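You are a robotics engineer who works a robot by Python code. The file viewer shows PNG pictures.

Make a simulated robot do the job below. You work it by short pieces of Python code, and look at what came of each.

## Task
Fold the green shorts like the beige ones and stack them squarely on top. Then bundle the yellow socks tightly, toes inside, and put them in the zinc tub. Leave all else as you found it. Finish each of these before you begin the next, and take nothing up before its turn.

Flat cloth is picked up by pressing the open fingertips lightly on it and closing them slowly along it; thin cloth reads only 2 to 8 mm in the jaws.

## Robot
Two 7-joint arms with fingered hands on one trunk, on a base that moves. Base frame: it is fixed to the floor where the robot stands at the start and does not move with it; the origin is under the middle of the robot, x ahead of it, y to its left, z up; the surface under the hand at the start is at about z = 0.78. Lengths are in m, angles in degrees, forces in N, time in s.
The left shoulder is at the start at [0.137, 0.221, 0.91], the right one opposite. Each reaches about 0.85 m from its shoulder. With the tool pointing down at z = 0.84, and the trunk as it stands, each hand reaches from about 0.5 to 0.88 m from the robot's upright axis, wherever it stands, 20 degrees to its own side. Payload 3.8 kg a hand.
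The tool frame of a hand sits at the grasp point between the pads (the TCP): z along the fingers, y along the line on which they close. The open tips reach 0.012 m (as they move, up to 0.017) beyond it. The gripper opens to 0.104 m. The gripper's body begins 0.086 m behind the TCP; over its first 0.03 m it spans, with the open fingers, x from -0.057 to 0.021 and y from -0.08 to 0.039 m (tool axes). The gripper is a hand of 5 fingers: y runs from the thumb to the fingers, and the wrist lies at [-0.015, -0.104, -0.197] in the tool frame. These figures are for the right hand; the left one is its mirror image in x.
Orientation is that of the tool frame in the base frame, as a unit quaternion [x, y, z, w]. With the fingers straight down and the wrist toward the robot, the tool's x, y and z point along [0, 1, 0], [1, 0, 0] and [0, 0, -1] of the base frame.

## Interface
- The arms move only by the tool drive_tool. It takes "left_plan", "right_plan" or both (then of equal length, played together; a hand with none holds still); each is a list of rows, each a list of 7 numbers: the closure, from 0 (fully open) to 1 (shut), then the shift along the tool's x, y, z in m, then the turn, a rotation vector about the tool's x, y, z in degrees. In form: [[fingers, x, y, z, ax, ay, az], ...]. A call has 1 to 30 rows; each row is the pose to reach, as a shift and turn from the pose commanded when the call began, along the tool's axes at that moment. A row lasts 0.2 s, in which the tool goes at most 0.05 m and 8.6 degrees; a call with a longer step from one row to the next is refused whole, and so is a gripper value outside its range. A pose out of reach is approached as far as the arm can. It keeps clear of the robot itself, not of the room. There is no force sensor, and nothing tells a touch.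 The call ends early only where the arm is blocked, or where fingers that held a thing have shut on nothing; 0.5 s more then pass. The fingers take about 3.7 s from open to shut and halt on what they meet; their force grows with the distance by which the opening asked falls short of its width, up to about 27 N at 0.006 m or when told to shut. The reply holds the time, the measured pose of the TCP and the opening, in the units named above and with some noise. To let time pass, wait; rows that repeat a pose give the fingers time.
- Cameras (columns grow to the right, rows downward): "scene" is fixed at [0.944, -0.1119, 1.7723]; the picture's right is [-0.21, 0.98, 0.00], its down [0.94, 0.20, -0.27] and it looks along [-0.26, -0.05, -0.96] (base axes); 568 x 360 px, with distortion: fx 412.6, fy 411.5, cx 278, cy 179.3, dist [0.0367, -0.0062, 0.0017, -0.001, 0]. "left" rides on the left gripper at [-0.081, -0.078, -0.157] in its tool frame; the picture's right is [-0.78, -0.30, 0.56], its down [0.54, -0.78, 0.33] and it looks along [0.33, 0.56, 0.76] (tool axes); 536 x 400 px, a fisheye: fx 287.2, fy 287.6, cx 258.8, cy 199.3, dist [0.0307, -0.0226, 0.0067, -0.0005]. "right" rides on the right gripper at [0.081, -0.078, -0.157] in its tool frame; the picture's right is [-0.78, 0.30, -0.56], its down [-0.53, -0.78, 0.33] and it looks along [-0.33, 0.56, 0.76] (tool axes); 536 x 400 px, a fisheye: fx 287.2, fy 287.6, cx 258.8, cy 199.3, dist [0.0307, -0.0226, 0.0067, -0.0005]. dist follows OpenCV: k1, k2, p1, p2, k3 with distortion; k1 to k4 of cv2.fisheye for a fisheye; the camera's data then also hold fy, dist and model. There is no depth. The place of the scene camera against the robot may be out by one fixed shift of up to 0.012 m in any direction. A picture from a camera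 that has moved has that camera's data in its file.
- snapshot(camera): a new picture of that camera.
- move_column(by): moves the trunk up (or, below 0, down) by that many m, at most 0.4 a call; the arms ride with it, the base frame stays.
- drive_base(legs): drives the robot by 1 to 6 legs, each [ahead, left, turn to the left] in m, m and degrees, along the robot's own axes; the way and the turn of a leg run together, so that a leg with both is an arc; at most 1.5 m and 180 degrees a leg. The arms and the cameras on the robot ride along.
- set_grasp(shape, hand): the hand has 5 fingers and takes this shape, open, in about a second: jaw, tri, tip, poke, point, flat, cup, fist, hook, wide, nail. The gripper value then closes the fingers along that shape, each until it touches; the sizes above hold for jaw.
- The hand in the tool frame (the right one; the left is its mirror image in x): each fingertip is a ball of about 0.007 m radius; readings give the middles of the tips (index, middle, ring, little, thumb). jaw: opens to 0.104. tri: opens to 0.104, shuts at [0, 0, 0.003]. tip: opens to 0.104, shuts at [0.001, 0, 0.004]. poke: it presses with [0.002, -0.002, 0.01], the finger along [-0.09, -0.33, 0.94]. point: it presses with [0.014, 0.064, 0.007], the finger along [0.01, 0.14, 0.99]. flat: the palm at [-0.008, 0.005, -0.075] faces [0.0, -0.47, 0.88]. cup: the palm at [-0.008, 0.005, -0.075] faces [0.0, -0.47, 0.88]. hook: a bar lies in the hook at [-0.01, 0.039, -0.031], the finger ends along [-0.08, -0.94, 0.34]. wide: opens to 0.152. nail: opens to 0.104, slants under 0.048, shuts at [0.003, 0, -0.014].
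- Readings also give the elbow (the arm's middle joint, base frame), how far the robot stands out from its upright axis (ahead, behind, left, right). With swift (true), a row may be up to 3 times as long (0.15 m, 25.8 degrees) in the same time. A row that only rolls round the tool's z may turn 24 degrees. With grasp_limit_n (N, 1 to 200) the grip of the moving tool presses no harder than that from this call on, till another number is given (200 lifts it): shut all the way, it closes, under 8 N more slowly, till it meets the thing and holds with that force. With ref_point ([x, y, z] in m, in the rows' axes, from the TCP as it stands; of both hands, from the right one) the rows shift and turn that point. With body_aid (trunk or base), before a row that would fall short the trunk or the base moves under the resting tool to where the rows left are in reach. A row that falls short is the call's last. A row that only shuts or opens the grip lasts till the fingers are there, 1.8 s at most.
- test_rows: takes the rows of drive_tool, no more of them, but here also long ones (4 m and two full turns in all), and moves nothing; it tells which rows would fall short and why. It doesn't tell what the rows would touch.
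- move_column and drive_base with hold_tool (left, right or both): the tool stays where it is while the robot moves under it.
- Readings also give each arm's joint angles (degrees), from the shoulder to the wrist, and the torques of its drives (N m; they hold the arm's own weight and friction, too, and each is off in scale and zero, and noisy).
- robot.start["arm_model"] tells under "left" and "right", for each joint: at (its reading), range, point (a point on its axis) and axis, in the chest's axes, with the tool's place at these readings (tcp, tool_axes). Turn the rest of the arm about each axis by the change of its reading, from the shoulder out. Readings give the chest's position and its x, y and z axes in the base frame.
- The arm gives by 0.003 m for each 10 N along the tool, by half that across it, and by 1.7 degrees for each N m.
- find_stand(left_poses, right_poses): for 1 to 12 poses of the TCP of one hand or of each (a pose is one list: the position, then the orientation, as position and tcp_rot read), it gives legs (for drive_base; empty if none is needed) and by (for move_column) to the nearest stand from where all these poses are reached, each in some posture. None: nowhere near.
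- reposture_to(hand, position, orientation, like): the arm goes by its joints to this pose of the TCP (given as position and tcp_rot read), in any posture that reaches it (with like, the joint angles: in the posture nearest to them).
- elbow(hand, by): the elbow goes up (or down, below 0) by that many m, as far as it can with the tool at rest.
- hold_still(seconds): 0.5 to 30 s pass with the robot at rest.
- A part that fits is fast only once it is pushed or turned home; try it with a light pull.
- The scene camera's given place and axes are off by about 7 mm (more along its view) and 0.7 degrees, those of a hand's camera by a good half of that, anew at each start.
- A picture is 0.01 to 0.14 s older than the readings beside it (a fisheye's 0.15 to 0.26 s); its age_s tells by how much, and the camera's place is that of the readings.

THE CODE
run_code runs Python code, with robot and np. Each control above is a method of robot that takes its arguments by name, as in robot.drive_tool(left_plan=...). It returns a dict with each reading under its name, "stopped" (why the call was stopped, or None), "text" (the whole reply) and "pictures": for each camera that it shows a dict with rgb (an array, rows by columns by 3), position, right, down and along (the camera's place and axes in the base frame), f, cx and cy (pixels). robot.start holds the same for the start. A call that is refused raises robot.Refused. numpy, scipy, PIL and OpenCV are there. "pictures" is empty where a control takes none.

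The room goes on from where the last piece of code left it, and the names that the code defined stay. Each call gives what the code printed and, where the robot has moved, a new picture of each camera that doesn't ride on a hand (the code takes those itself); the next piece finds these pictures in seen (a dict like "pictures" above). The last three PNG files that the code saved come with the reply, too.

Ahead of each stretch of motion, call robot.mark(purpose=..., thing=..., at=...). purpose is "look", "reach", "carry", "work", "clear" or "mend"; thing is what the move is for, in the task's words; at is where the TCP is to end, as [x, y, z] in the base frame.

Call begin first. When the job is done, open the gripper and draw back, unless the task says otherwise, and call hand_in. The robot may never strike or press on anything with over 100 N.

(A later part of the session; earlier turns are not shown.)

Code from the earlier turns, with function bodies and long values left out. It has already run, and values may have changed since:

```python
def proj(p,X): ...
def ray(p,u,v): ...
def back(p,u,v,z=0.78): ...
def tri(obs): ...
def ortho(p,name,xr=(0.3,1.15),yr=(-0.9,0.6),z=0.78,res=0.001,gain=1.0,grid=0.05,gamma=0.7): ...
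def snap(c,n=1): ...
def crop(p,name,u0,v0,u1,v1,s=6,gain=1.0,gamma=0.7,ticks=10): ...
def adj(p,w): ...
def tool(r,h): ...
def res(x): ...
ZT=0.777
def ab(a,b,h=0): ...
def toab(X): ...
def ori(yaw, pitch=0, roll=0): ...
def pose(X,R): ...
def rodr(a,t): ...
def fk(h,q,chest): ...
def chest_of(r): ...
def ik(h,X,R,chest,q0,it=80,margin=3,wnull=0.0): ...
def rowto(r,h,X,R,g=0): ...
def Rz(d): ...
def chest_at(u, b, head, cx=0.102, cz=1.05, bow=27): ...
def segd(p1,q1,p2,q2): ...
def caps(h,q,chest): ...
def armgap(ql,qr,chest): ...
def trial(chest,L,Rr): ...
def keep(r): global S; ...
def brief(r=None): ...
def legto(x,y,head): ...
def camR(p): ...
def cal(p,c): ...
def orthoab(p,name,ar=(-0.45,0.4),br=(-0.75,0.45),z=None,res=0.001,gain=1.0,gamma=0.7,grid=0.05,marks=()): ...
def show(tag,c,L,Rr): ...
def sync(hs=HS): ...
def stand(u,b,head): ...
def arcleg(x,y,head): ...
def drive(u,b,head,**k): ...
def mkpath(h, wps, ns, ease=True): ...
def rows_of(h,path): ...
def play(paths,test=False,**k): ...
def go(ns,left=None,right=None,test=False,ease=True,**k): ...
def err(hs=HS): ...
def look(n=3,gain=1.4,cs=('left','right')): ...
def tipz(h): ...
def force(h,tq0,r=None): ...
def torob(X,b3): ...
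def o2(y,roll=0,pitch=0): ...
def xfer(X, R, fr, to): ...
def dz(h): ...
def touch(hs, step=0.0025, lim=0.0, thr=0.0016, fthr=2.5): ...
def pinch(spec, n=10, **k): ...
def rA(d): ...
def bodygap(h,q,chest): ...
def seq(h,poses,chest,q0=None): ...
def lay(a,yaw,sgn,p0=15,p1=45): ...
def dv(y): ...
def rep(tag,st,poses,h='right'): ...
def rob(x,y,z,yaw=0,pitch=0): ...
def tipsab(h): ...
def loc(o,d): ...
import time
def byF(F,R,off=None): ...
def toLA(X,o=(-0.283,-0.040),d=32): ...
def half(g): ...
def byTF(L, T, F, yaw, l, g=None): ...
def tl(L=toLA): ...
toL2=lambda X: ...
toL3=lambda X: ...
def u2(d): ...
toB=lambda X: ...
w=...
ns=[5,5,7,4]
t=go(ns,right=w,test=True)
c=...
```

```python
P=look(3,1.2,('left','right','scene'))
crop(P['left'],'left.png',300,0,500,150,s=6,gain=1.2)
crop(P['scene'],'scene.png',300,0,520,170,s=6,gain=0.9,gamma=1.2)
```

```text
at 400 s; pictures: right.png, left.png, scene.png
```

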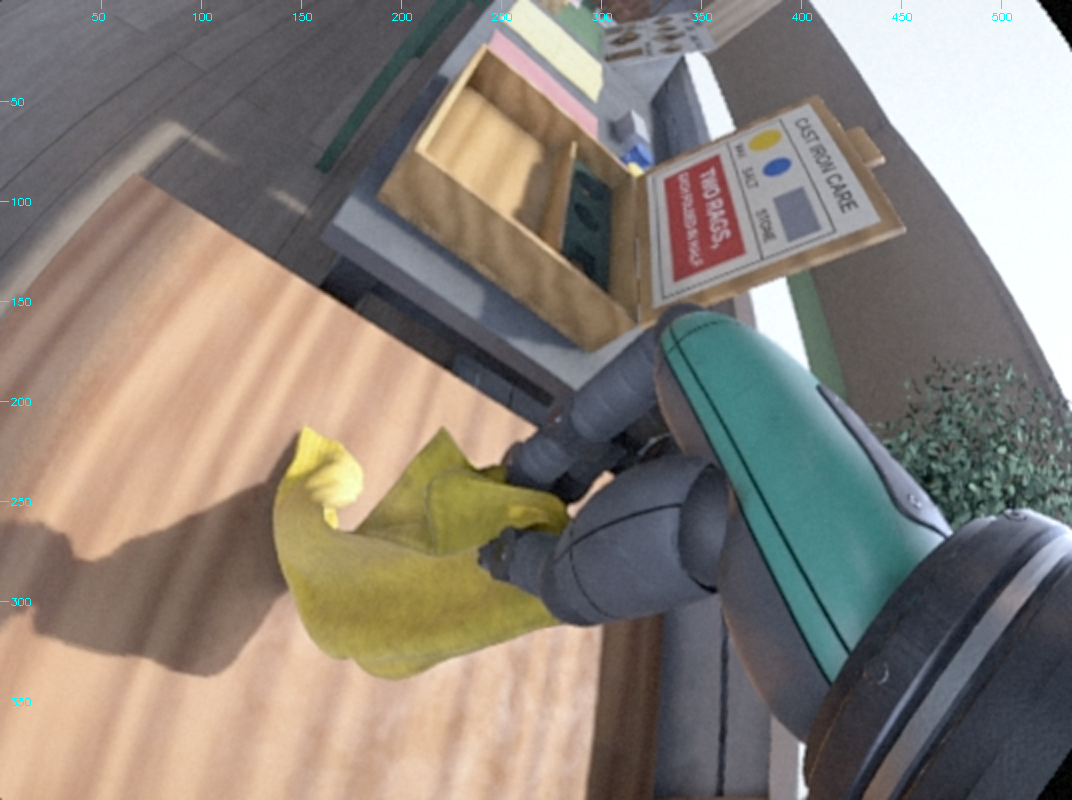

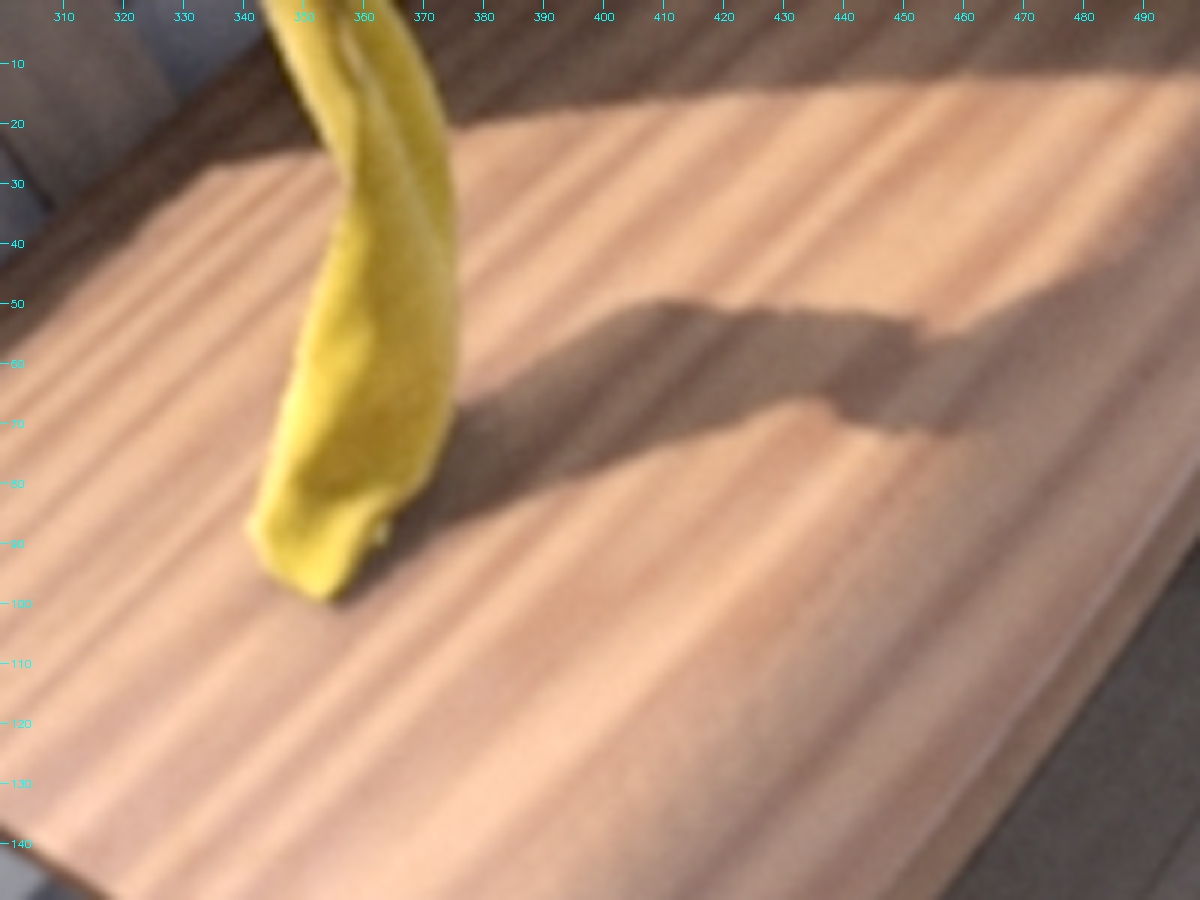

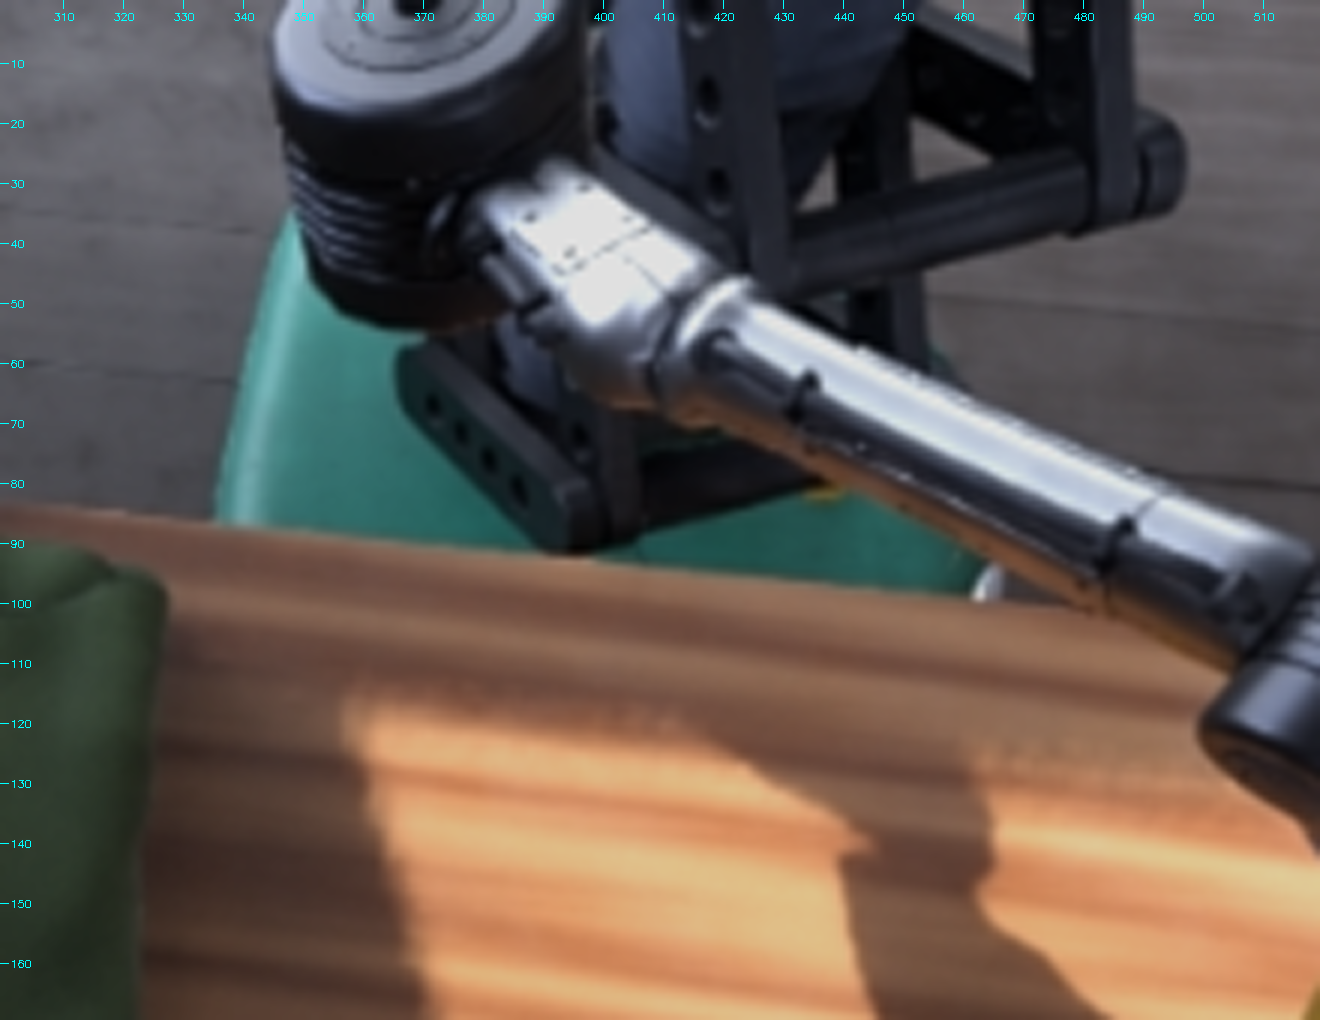

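```python
robot.mark(purpose='work',thing='yellow socks',at=list(ab(-0.15,-0.03,0.16)))
W=[(ab(-0.15,-0.03,0.16),o2(72,-2,2),1)]
t=go([9],right=W,test=True)
if 'every row' in t:
    go([9],right=W,grasp_limit_n=12); brief()
    P=look(3,1.2,('left','right','scene'))
    crop(P['left'],'left.png',300,0,500,150,s=6,gain=1.2)
    crop(P['scene'],'scene.png',368,110,568,280,s=6,gain=0.9,gamma=1.2)
```

```text
right max step 0.0196 1.9
every row is in reach
right fingertips at the last pose, as now bent (base frame): [[0.587, 0.227, 0.932], [0.604, 0.223, 0.932], [0.618, 0.215, 0.937], [0.631, 0.213, 0.95], [0.589, 0.208, 0.933]]
left [0.2033, 0.6852, 1.0194] ab [-0.489   0.4711  0.2424] w 0.0992 q [57.0, 108.2, -28.8, 118.5, 129.6, -51.9, -26.8] elb [-0.2501, 0.6501, 1.1399]
right [0.5905, 0.2203, 0.9372] ab [-0.1499 -0.03    0.1602] w 0.0 q [100.5, 67.8, -75.4, 94.8, 103.5, -64.9, -24.9] elb [0.366, -0.137, 1.0651]
base [-0.0501, 0.1834, 27.9] chest [-0.016, 0.2041, 1.0753] [0.8564, 0.458, -0.2383] t 402.7 [0.64, 0.37, 0.57, 0.55]
at 403 s; pictures: scene, right.png, left.png, scene.png
```

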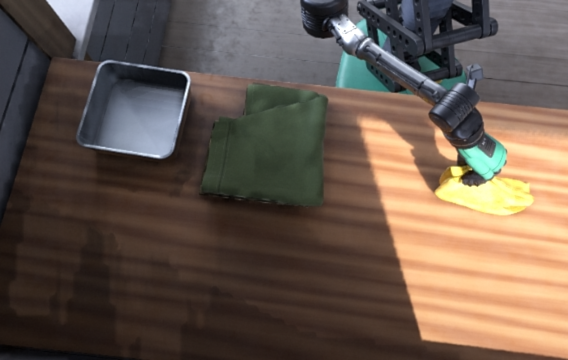

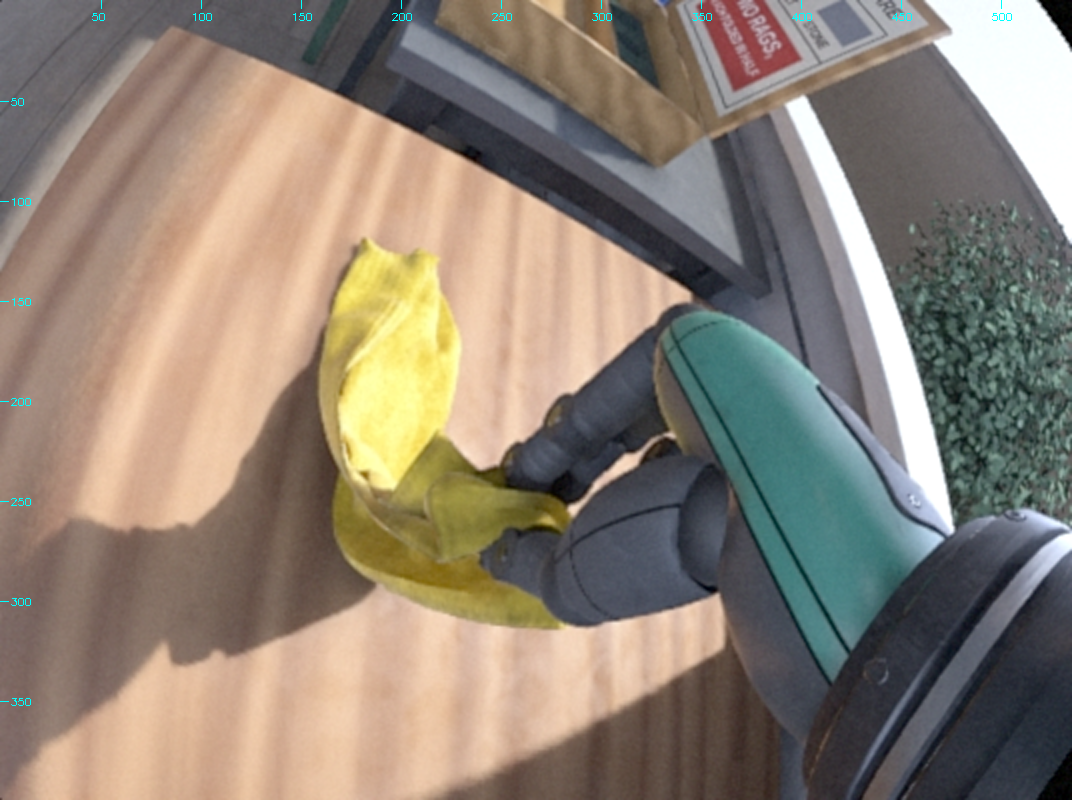

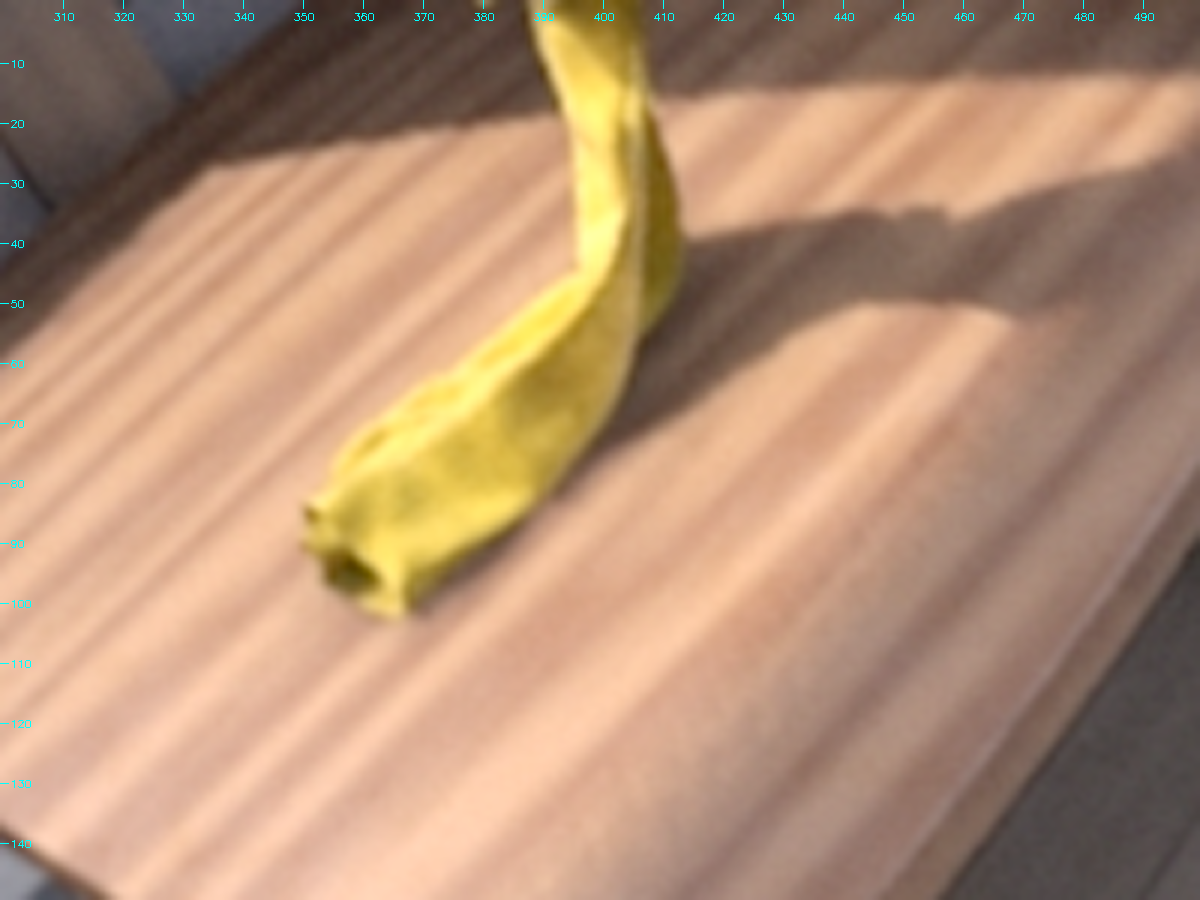

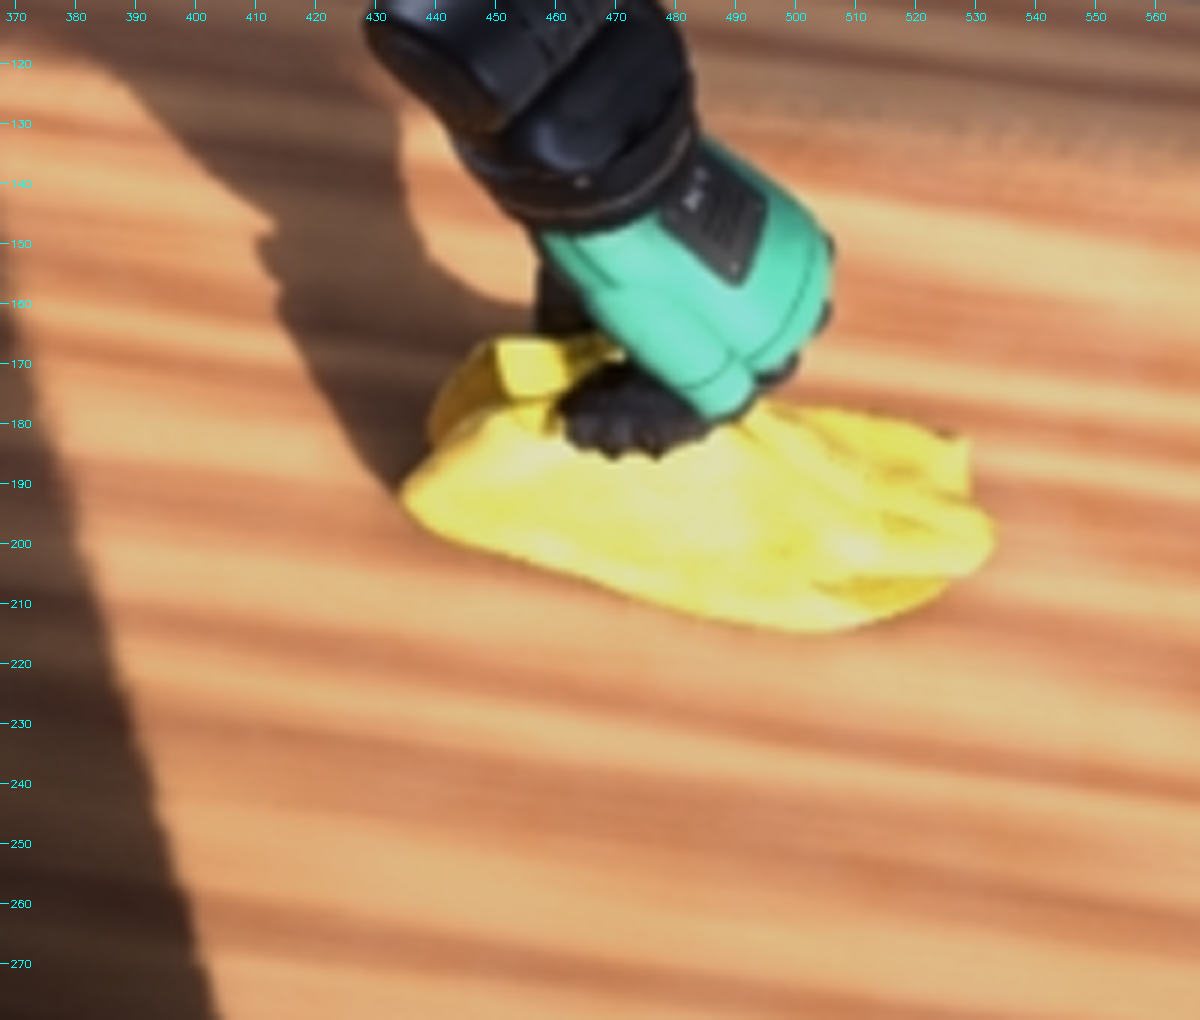

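```python
orthoab(P['scene'],'o.png',ar=(-0.35,0.1),br=(-0.2,0.3),z=ZT+0.01,res=0.0005,gain=0.9,gamma=1.6)
orthoab(P['right'],'o2.png',ar=(-0.35,0.1),br=(-0.2,0.3),z=ZT+0.01,res=0.0005,gain=1.0,gamma=1.0)
crop(P['right'],'right.png',140,100,300,330,s=5,gain=1.0,gamma=1.0)
```

```text
at 403 s; pictures: o.png, o2.png, right.png
```

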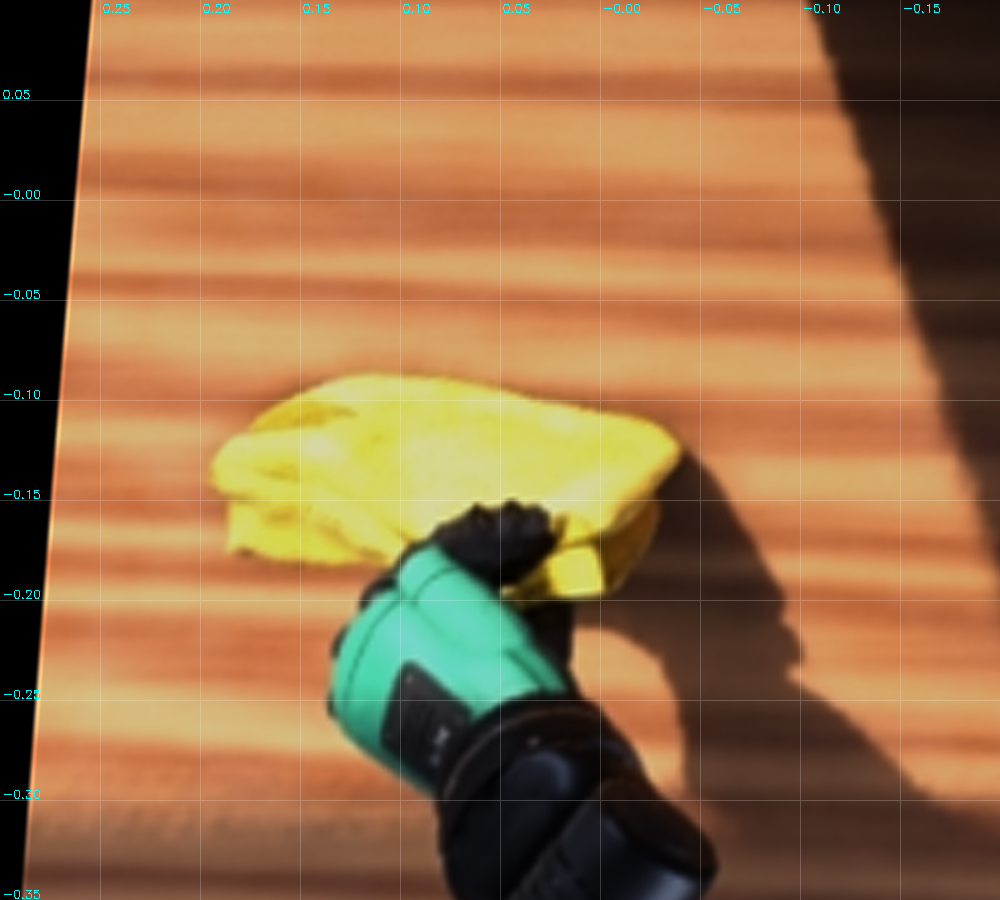

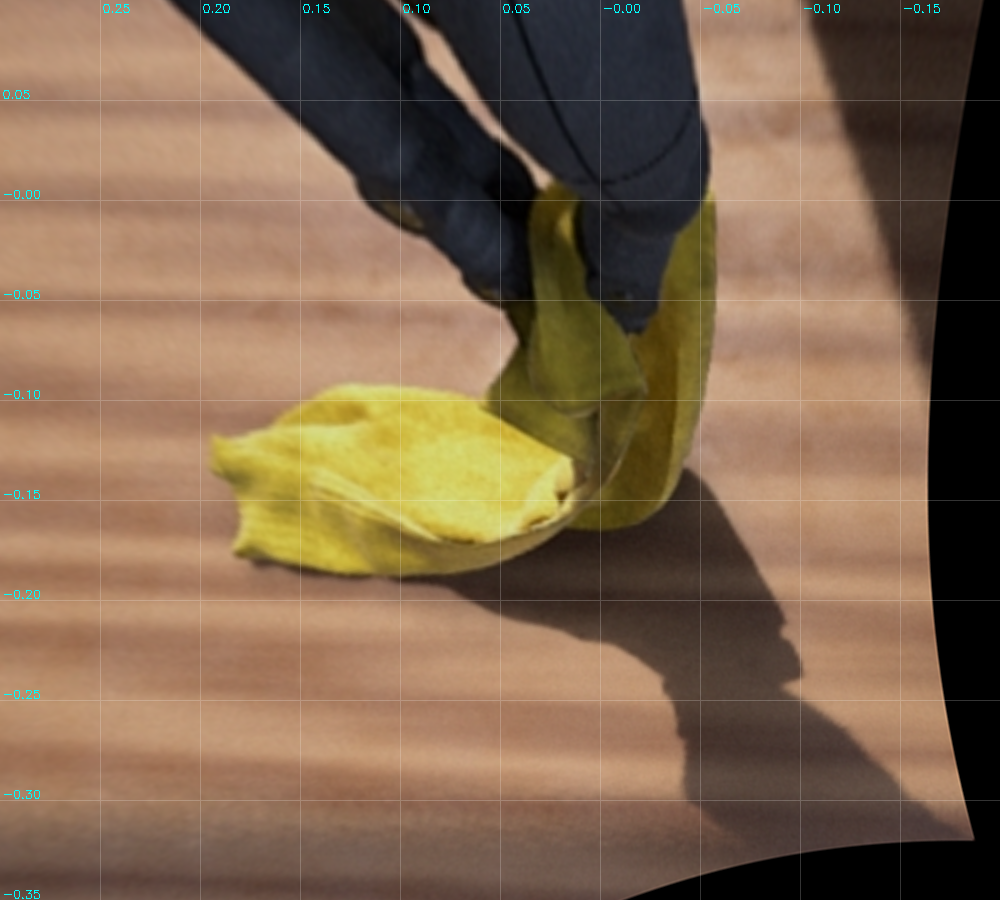

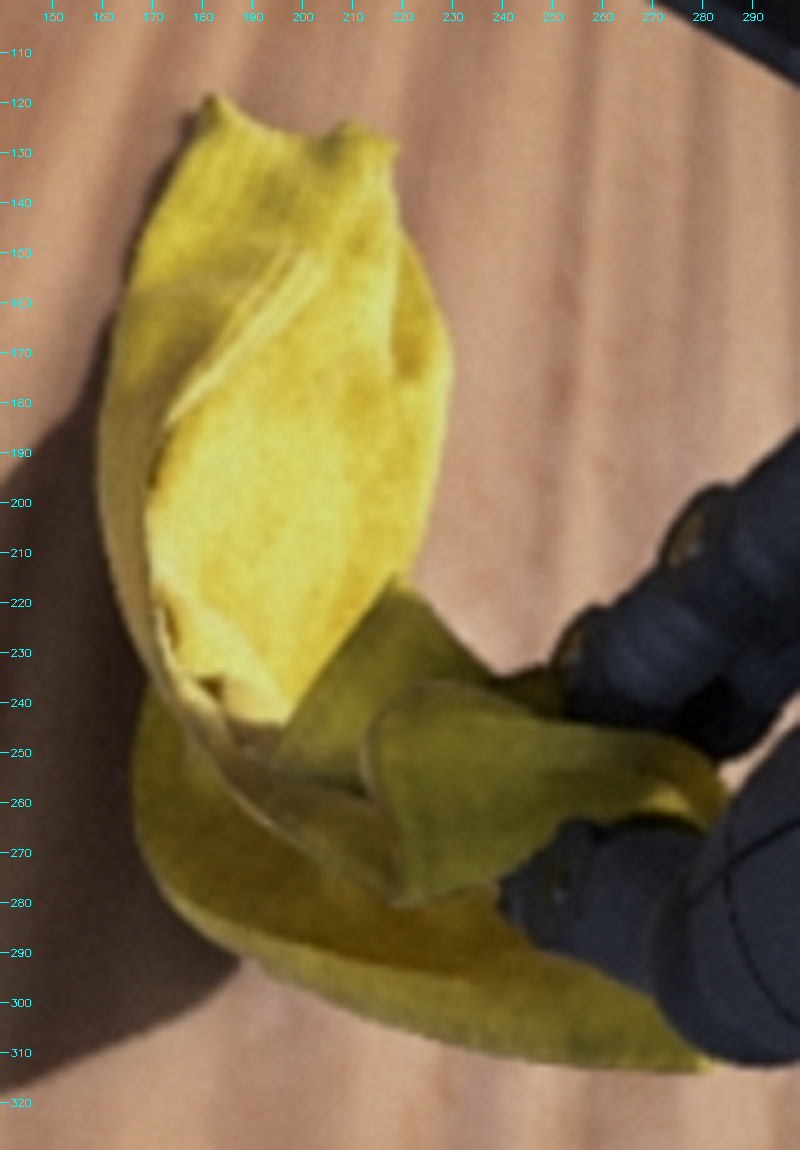

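```python
robot.mark(purpose='work',thing='yellow socks',at=list(ab(-0.255,-0.095,0.05)))
W=[(ab(-0.205,-0.065,0.11),o2(55,0,0),1),(ab(-0.255,-0.095,0.05),o2(40,0,-5),1)]
t=go([6,6],right=W,test=True)
if 'every row' in t:
    go([6,6],right=W,grasp_limit_n=12); brief()
    P=look(3,1.2,('left','right','scene'))
    crop(P['left'],'left.png',320,0,520,150,s=6,gain=1.2)
    orthoab(P['scene'],'scene.png',ar=(-0.40,0.05),br=(-0.25,0.25),z=ZT+0.01,res=0.0005,gain=0.9,gamma=1.4)
```

```text
right max step 0.0171 3.6
every row is in reach
right fingertips at the last pose, as now bent (base frame): [[0.492, 0.152, 0.821], [0.504, 0.14, 0.821], [0.513, 0.126, 0.826], [0.525, 0.118, 0.839], [0.485, 0.135, 0.825]]
left [0.2032, 0.685, 1.0195] ab [-0.4891  0.4709  0.2425] w 0.0992 q [57.0, 108.2, -28.8, 118.5, 129.6, -51.9, -26.8] elb [-0.2501, 0.6501, 1.1399]
right [0.4927, 0.1454, 0.8272] ab [-0.2547 -0.0948  0.0502] w 0.0 q [89.6, 90.0, -82.0, 128.5, 72.6, -55.5, 25.7] elb [0.2859, -0.2161, 1.0631]
base [-0.0501, 0.1834, 27.9] chest [-0.0161, 0.2039, 1.0753] [0.8564, 0.458, -0.2382] t 406.0 [0.54, 0.37, 0.57, 0.58]
at 406 s; pictures: scene, right.png, left.png, scene.png
```

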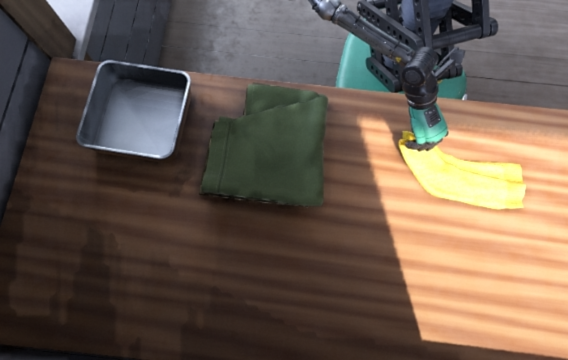

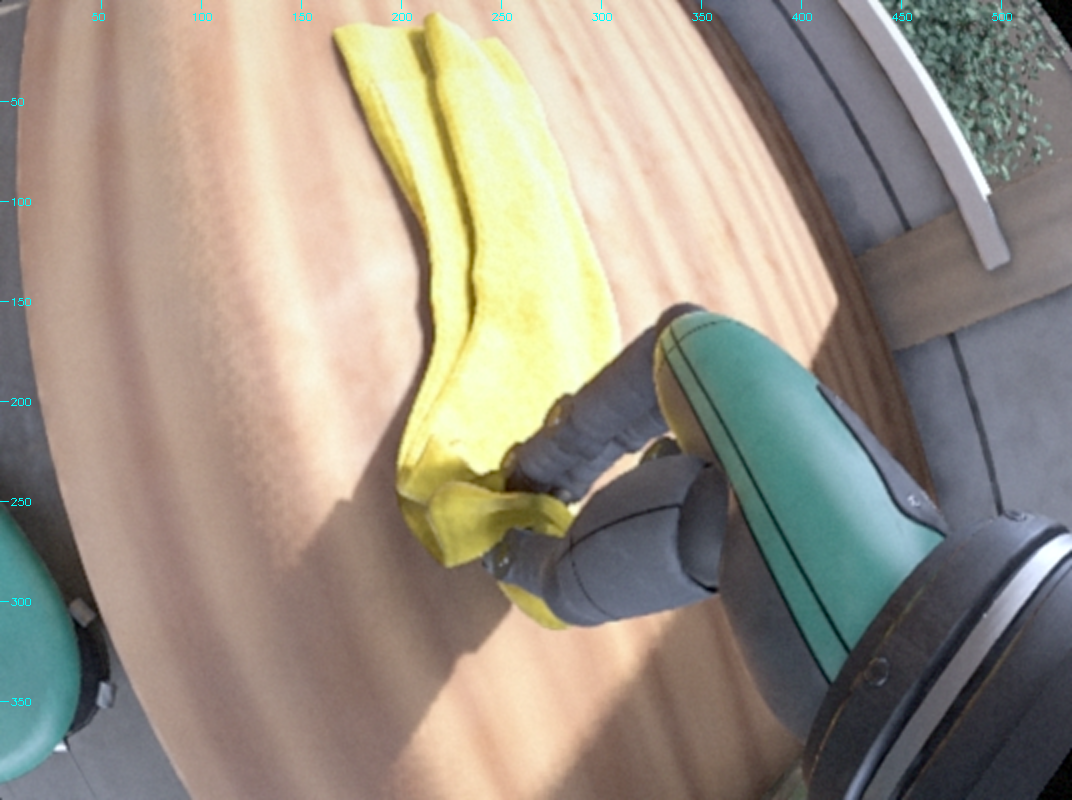

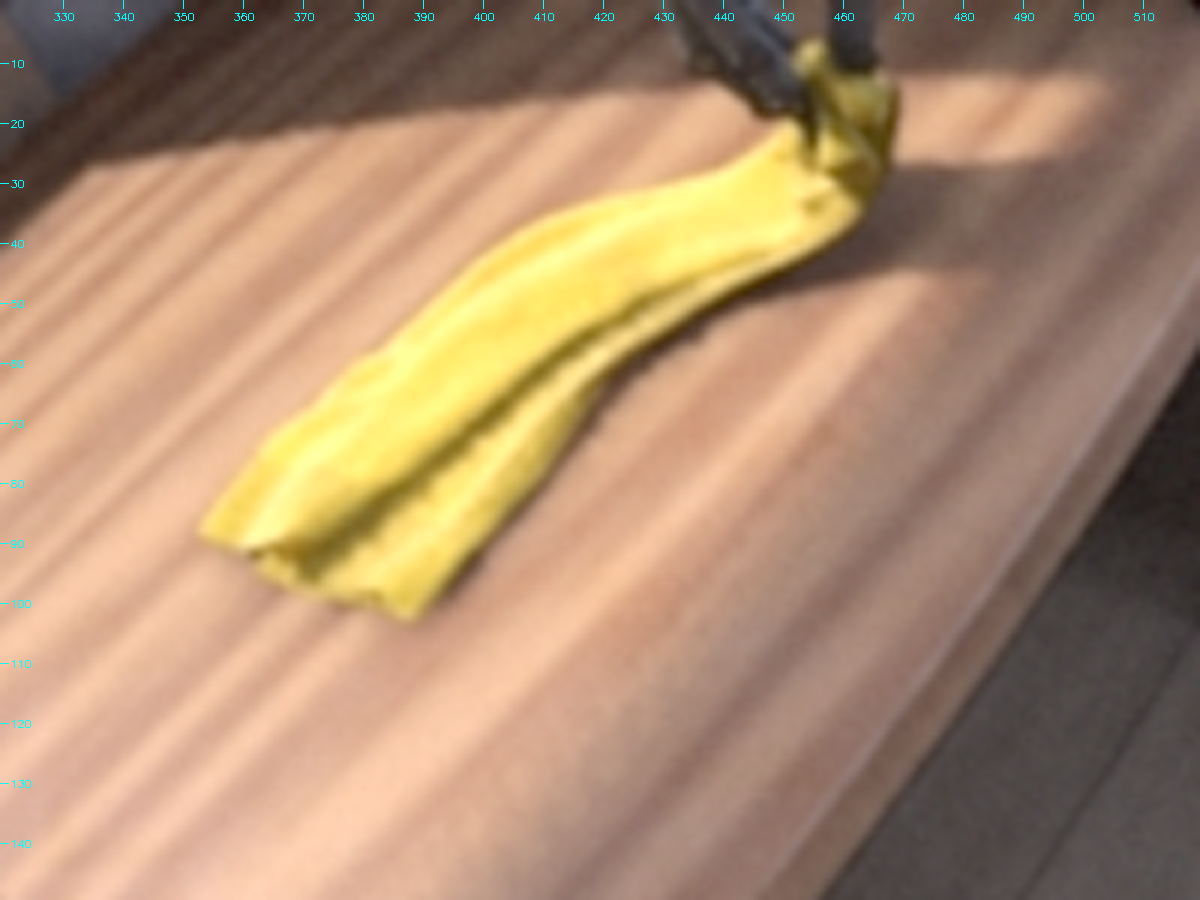

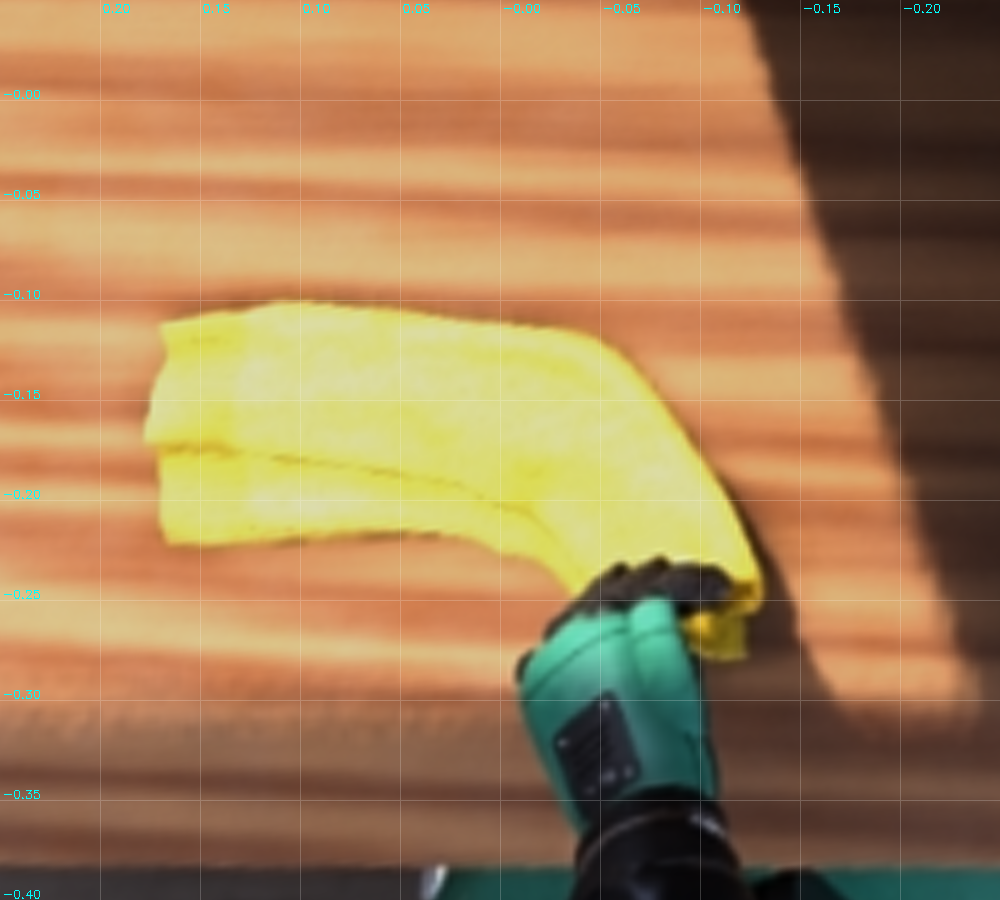

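```python
o1=(-0.255,-0.095); d1=33
L=loc(o1,d1); toL=lambda X: toLA(X,o1,d1)
robot.mark(purpose='work',thing='yellow socks',at=list(L(0.012,0,0.031)))
W=[(L(0.004,0,0.044),o2(36,0,-30),1),(L(0.012,0,0.031),o2(33,0,-55),1)]
t=go([5,5],right=W,test=True)
if 'every row' in t:
    go([5,5],right=W,grasp_limit_n=12); brief(); tl(toL)
    P=look(3,1.2,('left','right','scene'))
    crop(P['left'],'left.png',400,0,500,70,s=12,gain=1.2)
    crop(P['right'],'right.png',130,130,370,370,s=4,gain=1.2,gamma=0.8)
    orthoab(P['scene'],'scene.png',ar=(-0.40,0.05),br=(-0.25,0.25),z=ZT+0.01,res=0.0005,gain=0.9,gamma=1.4)
```

```text
right max step 0.0035 6.3
every row is in reach
right fingertips at the last pose, as now bent (base frame): [[0.498, 0.156, 0.801], [0.508, 0.143, 0.801], [0.519, 0.13, 0.807], [0.537, 0.127, 0.813], [0.496, 0.144, 0.817]]
left [0.2032, 0.6851, 1.0195] ab [-0.4891  0.471   0.2425] w 0.0992 q [57.3, 108.4, -28.5, 118.5, 129.8, -52.2, -26.7] elb [-0.2492, 0.6489, 1.138]
right [0.5018, 0.1533, 0.8083] ab [-0.2448 -0.0878  0.0313] w 0.0 q [97.2, 51.6, -89.5, 83.2, 93.0, -101.6, 21.4] elb [0.401, -0.0619, 1.039]
base [-0.0501, 0.1834, 27.9] chest [-0.0152, 0.2046, 1.0726] [0.8556, 0.4576, -0.2419] t 408.9 [0.63, 0.37, 0.57, 0.5]
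[[ 0.0106  0.005   0.0254]
 [ 0.0121 -0.0117  0.0252]
 [ 0.0115 -0.0276  0.0315]
 [ 0.0233 -0.0416  0.0364]
 [ 0.0022 -0.0021  0.0397]]
at 409 s; pictures: scene, left.png, right.png, scene.png
```

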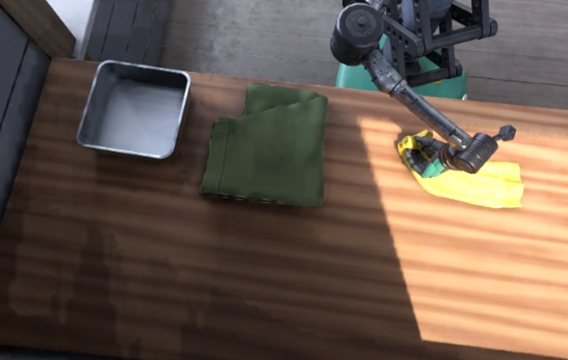

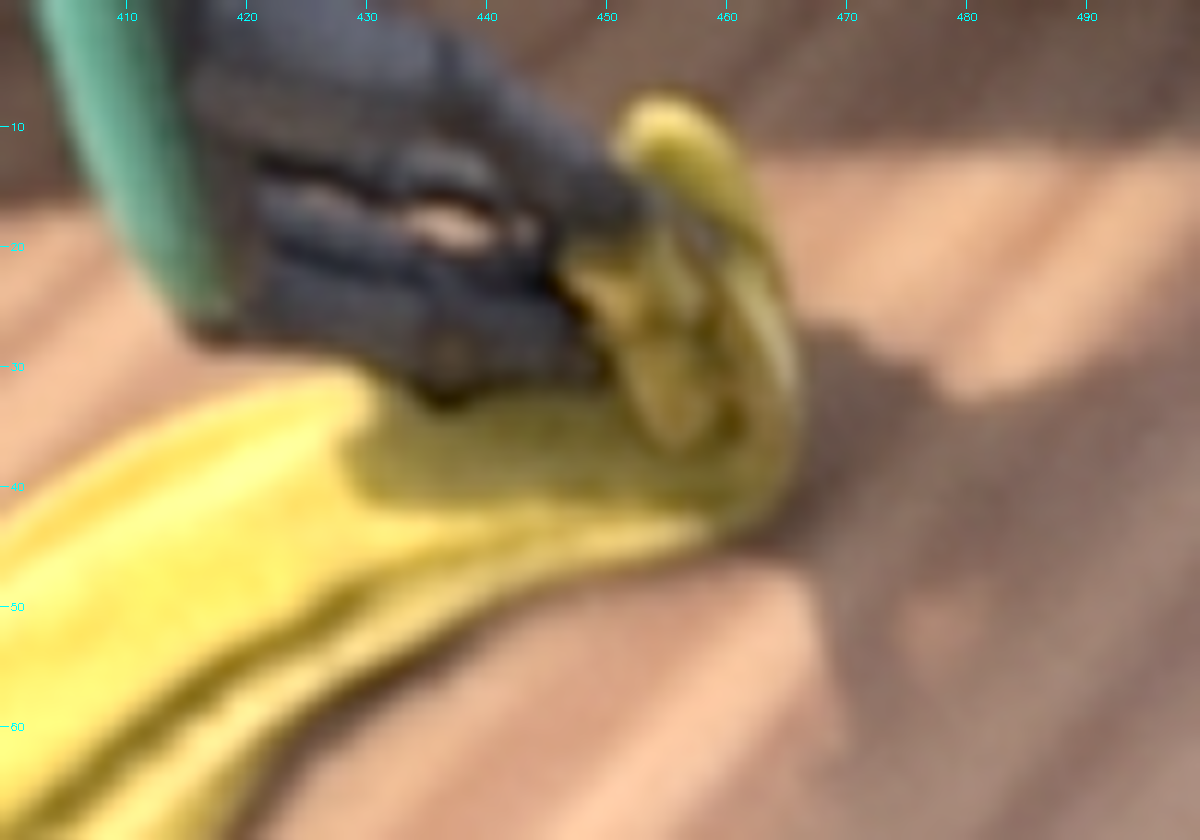

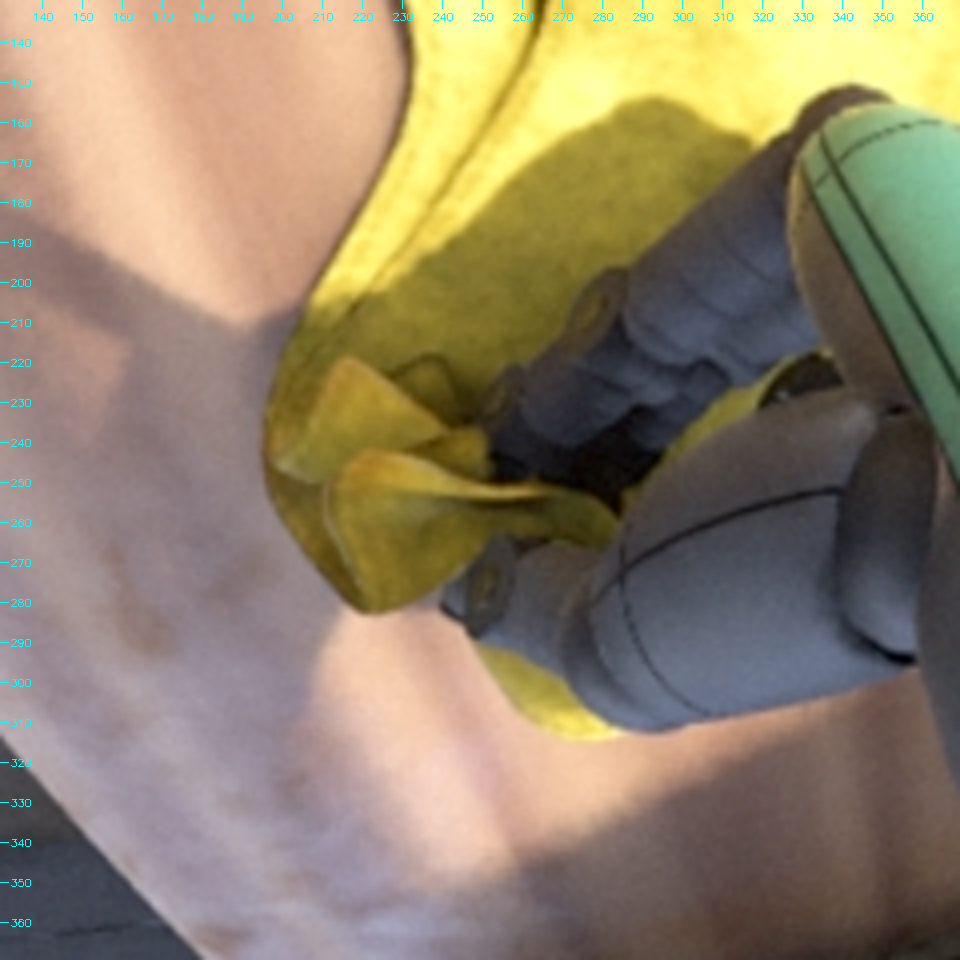

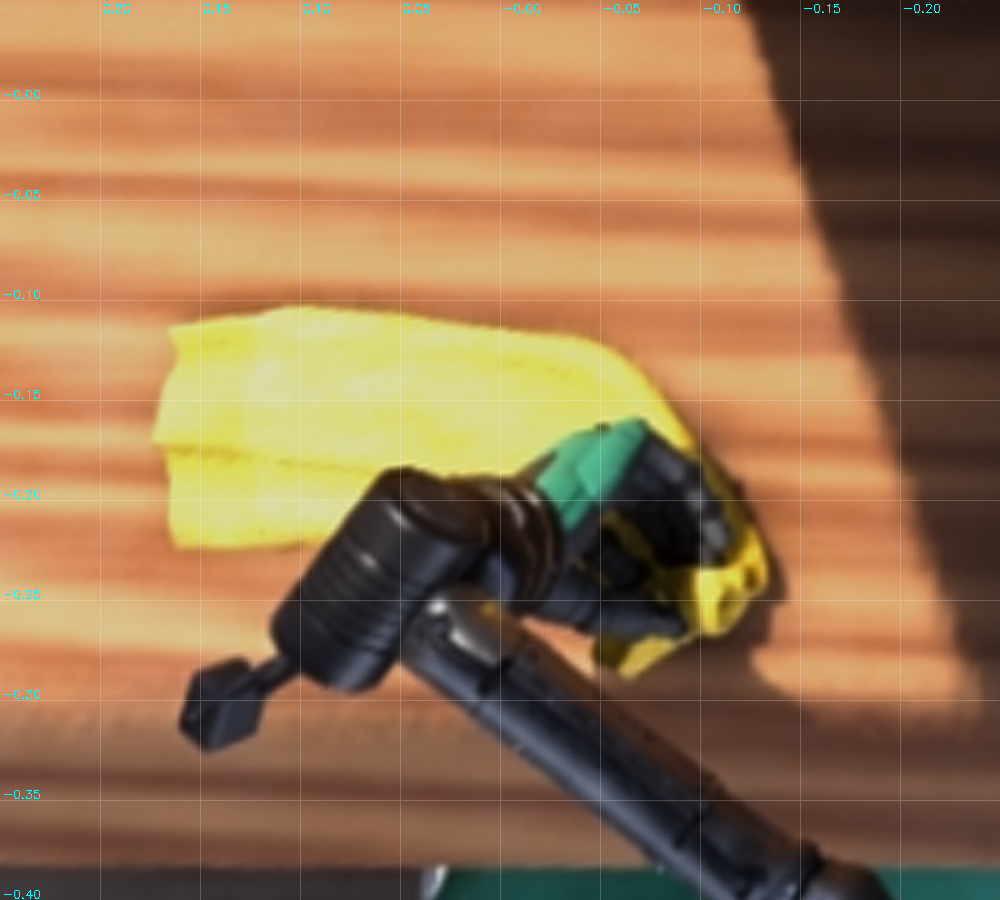

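```python
robot.mark(purpose='work',thing='yellow socks',at=list(L(0.075,0,0.022)))
W=[(L(0.029,0,0.028),o2(33,0,-56),1),
   byTF(L,(0.027,0.037),(0.058,0.022),33,0.002),
   byTF(L,(0.032,0.028),(0.088,0.022),33,0.004),
   byTF(L,(0.033,0.021),(0.115,0.025),33,0.004)]
ns=[4,6,4,4]
t=go(ns,right=W,test=True,ease=False)
if 'every row' in t:
    go(ns[:1],right=W[:1],ease=False,grasp_limit_n=12)
    r=go(ns[1:],right=W[1:],ease=False); brief(); tl(toL)
    P=look(3,1.2,('left','right','scene'))
    crop(P['left'],'left.png',400,0,500,70,s=12,gain=1.2)
    crop(P['right'],'right.png',130,130,370,400,s=4,gain=1.2,gamma=0.8)
    orthoab(P['scene'],'scene.png',ar=(-0.40,0.05),br=(-0.25,0.25),z=ZT+0.01,res=0.0005,gain=0.9,gamma=1.4)
```

```text
right max step 0.005 5.0
every row is in reach
right fingertips at the last pose, as now bent (base frame): [[0.548, 0.201, 0.799], [0.559, 0.188, 0.8], [0.565, 0.173, 0.803], [0.575, 0.163, 0.816], [0.539, 0.185, 0.799]]
left [0.2031, 0.685, 1.0195] ab [-0.4892  0.4709  0.2425] w 0.0992 q [57.2, 108.4, -28.6, 118.5, 129.7, -52.1, -26.7] elb [-0.249, 0.65, 1.139]
right [0.5475, 0.1941, 0.8036] ab [-0.1953 -0.0518  0.0266] w 0.0654 q [88.8, 79.4, -85.9, 120.2, 56.8, -49.3, 41.6] elb [0.327, -0.1829, 1.0439]
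base [-0.0501, 0.1834, 27.9] chest [-0.0158, 0.2044, 1.0734] [0.856, 0.4577, -0.2404] t 414.2 [0.6, 0.37, 0.57, 0.57]
[[ 0.114   0.0096  0.0244]
 [ 0.1156 -0.0076  0.0249]
 [ 0.1146 -0.0243  0.0273]
 [ 0.1163 -0.0388  0.0414]
 [ 0.0318  0.0046  0.0225]]
at 414 s; pictures: scene, left.png, right.png, scene.png
```

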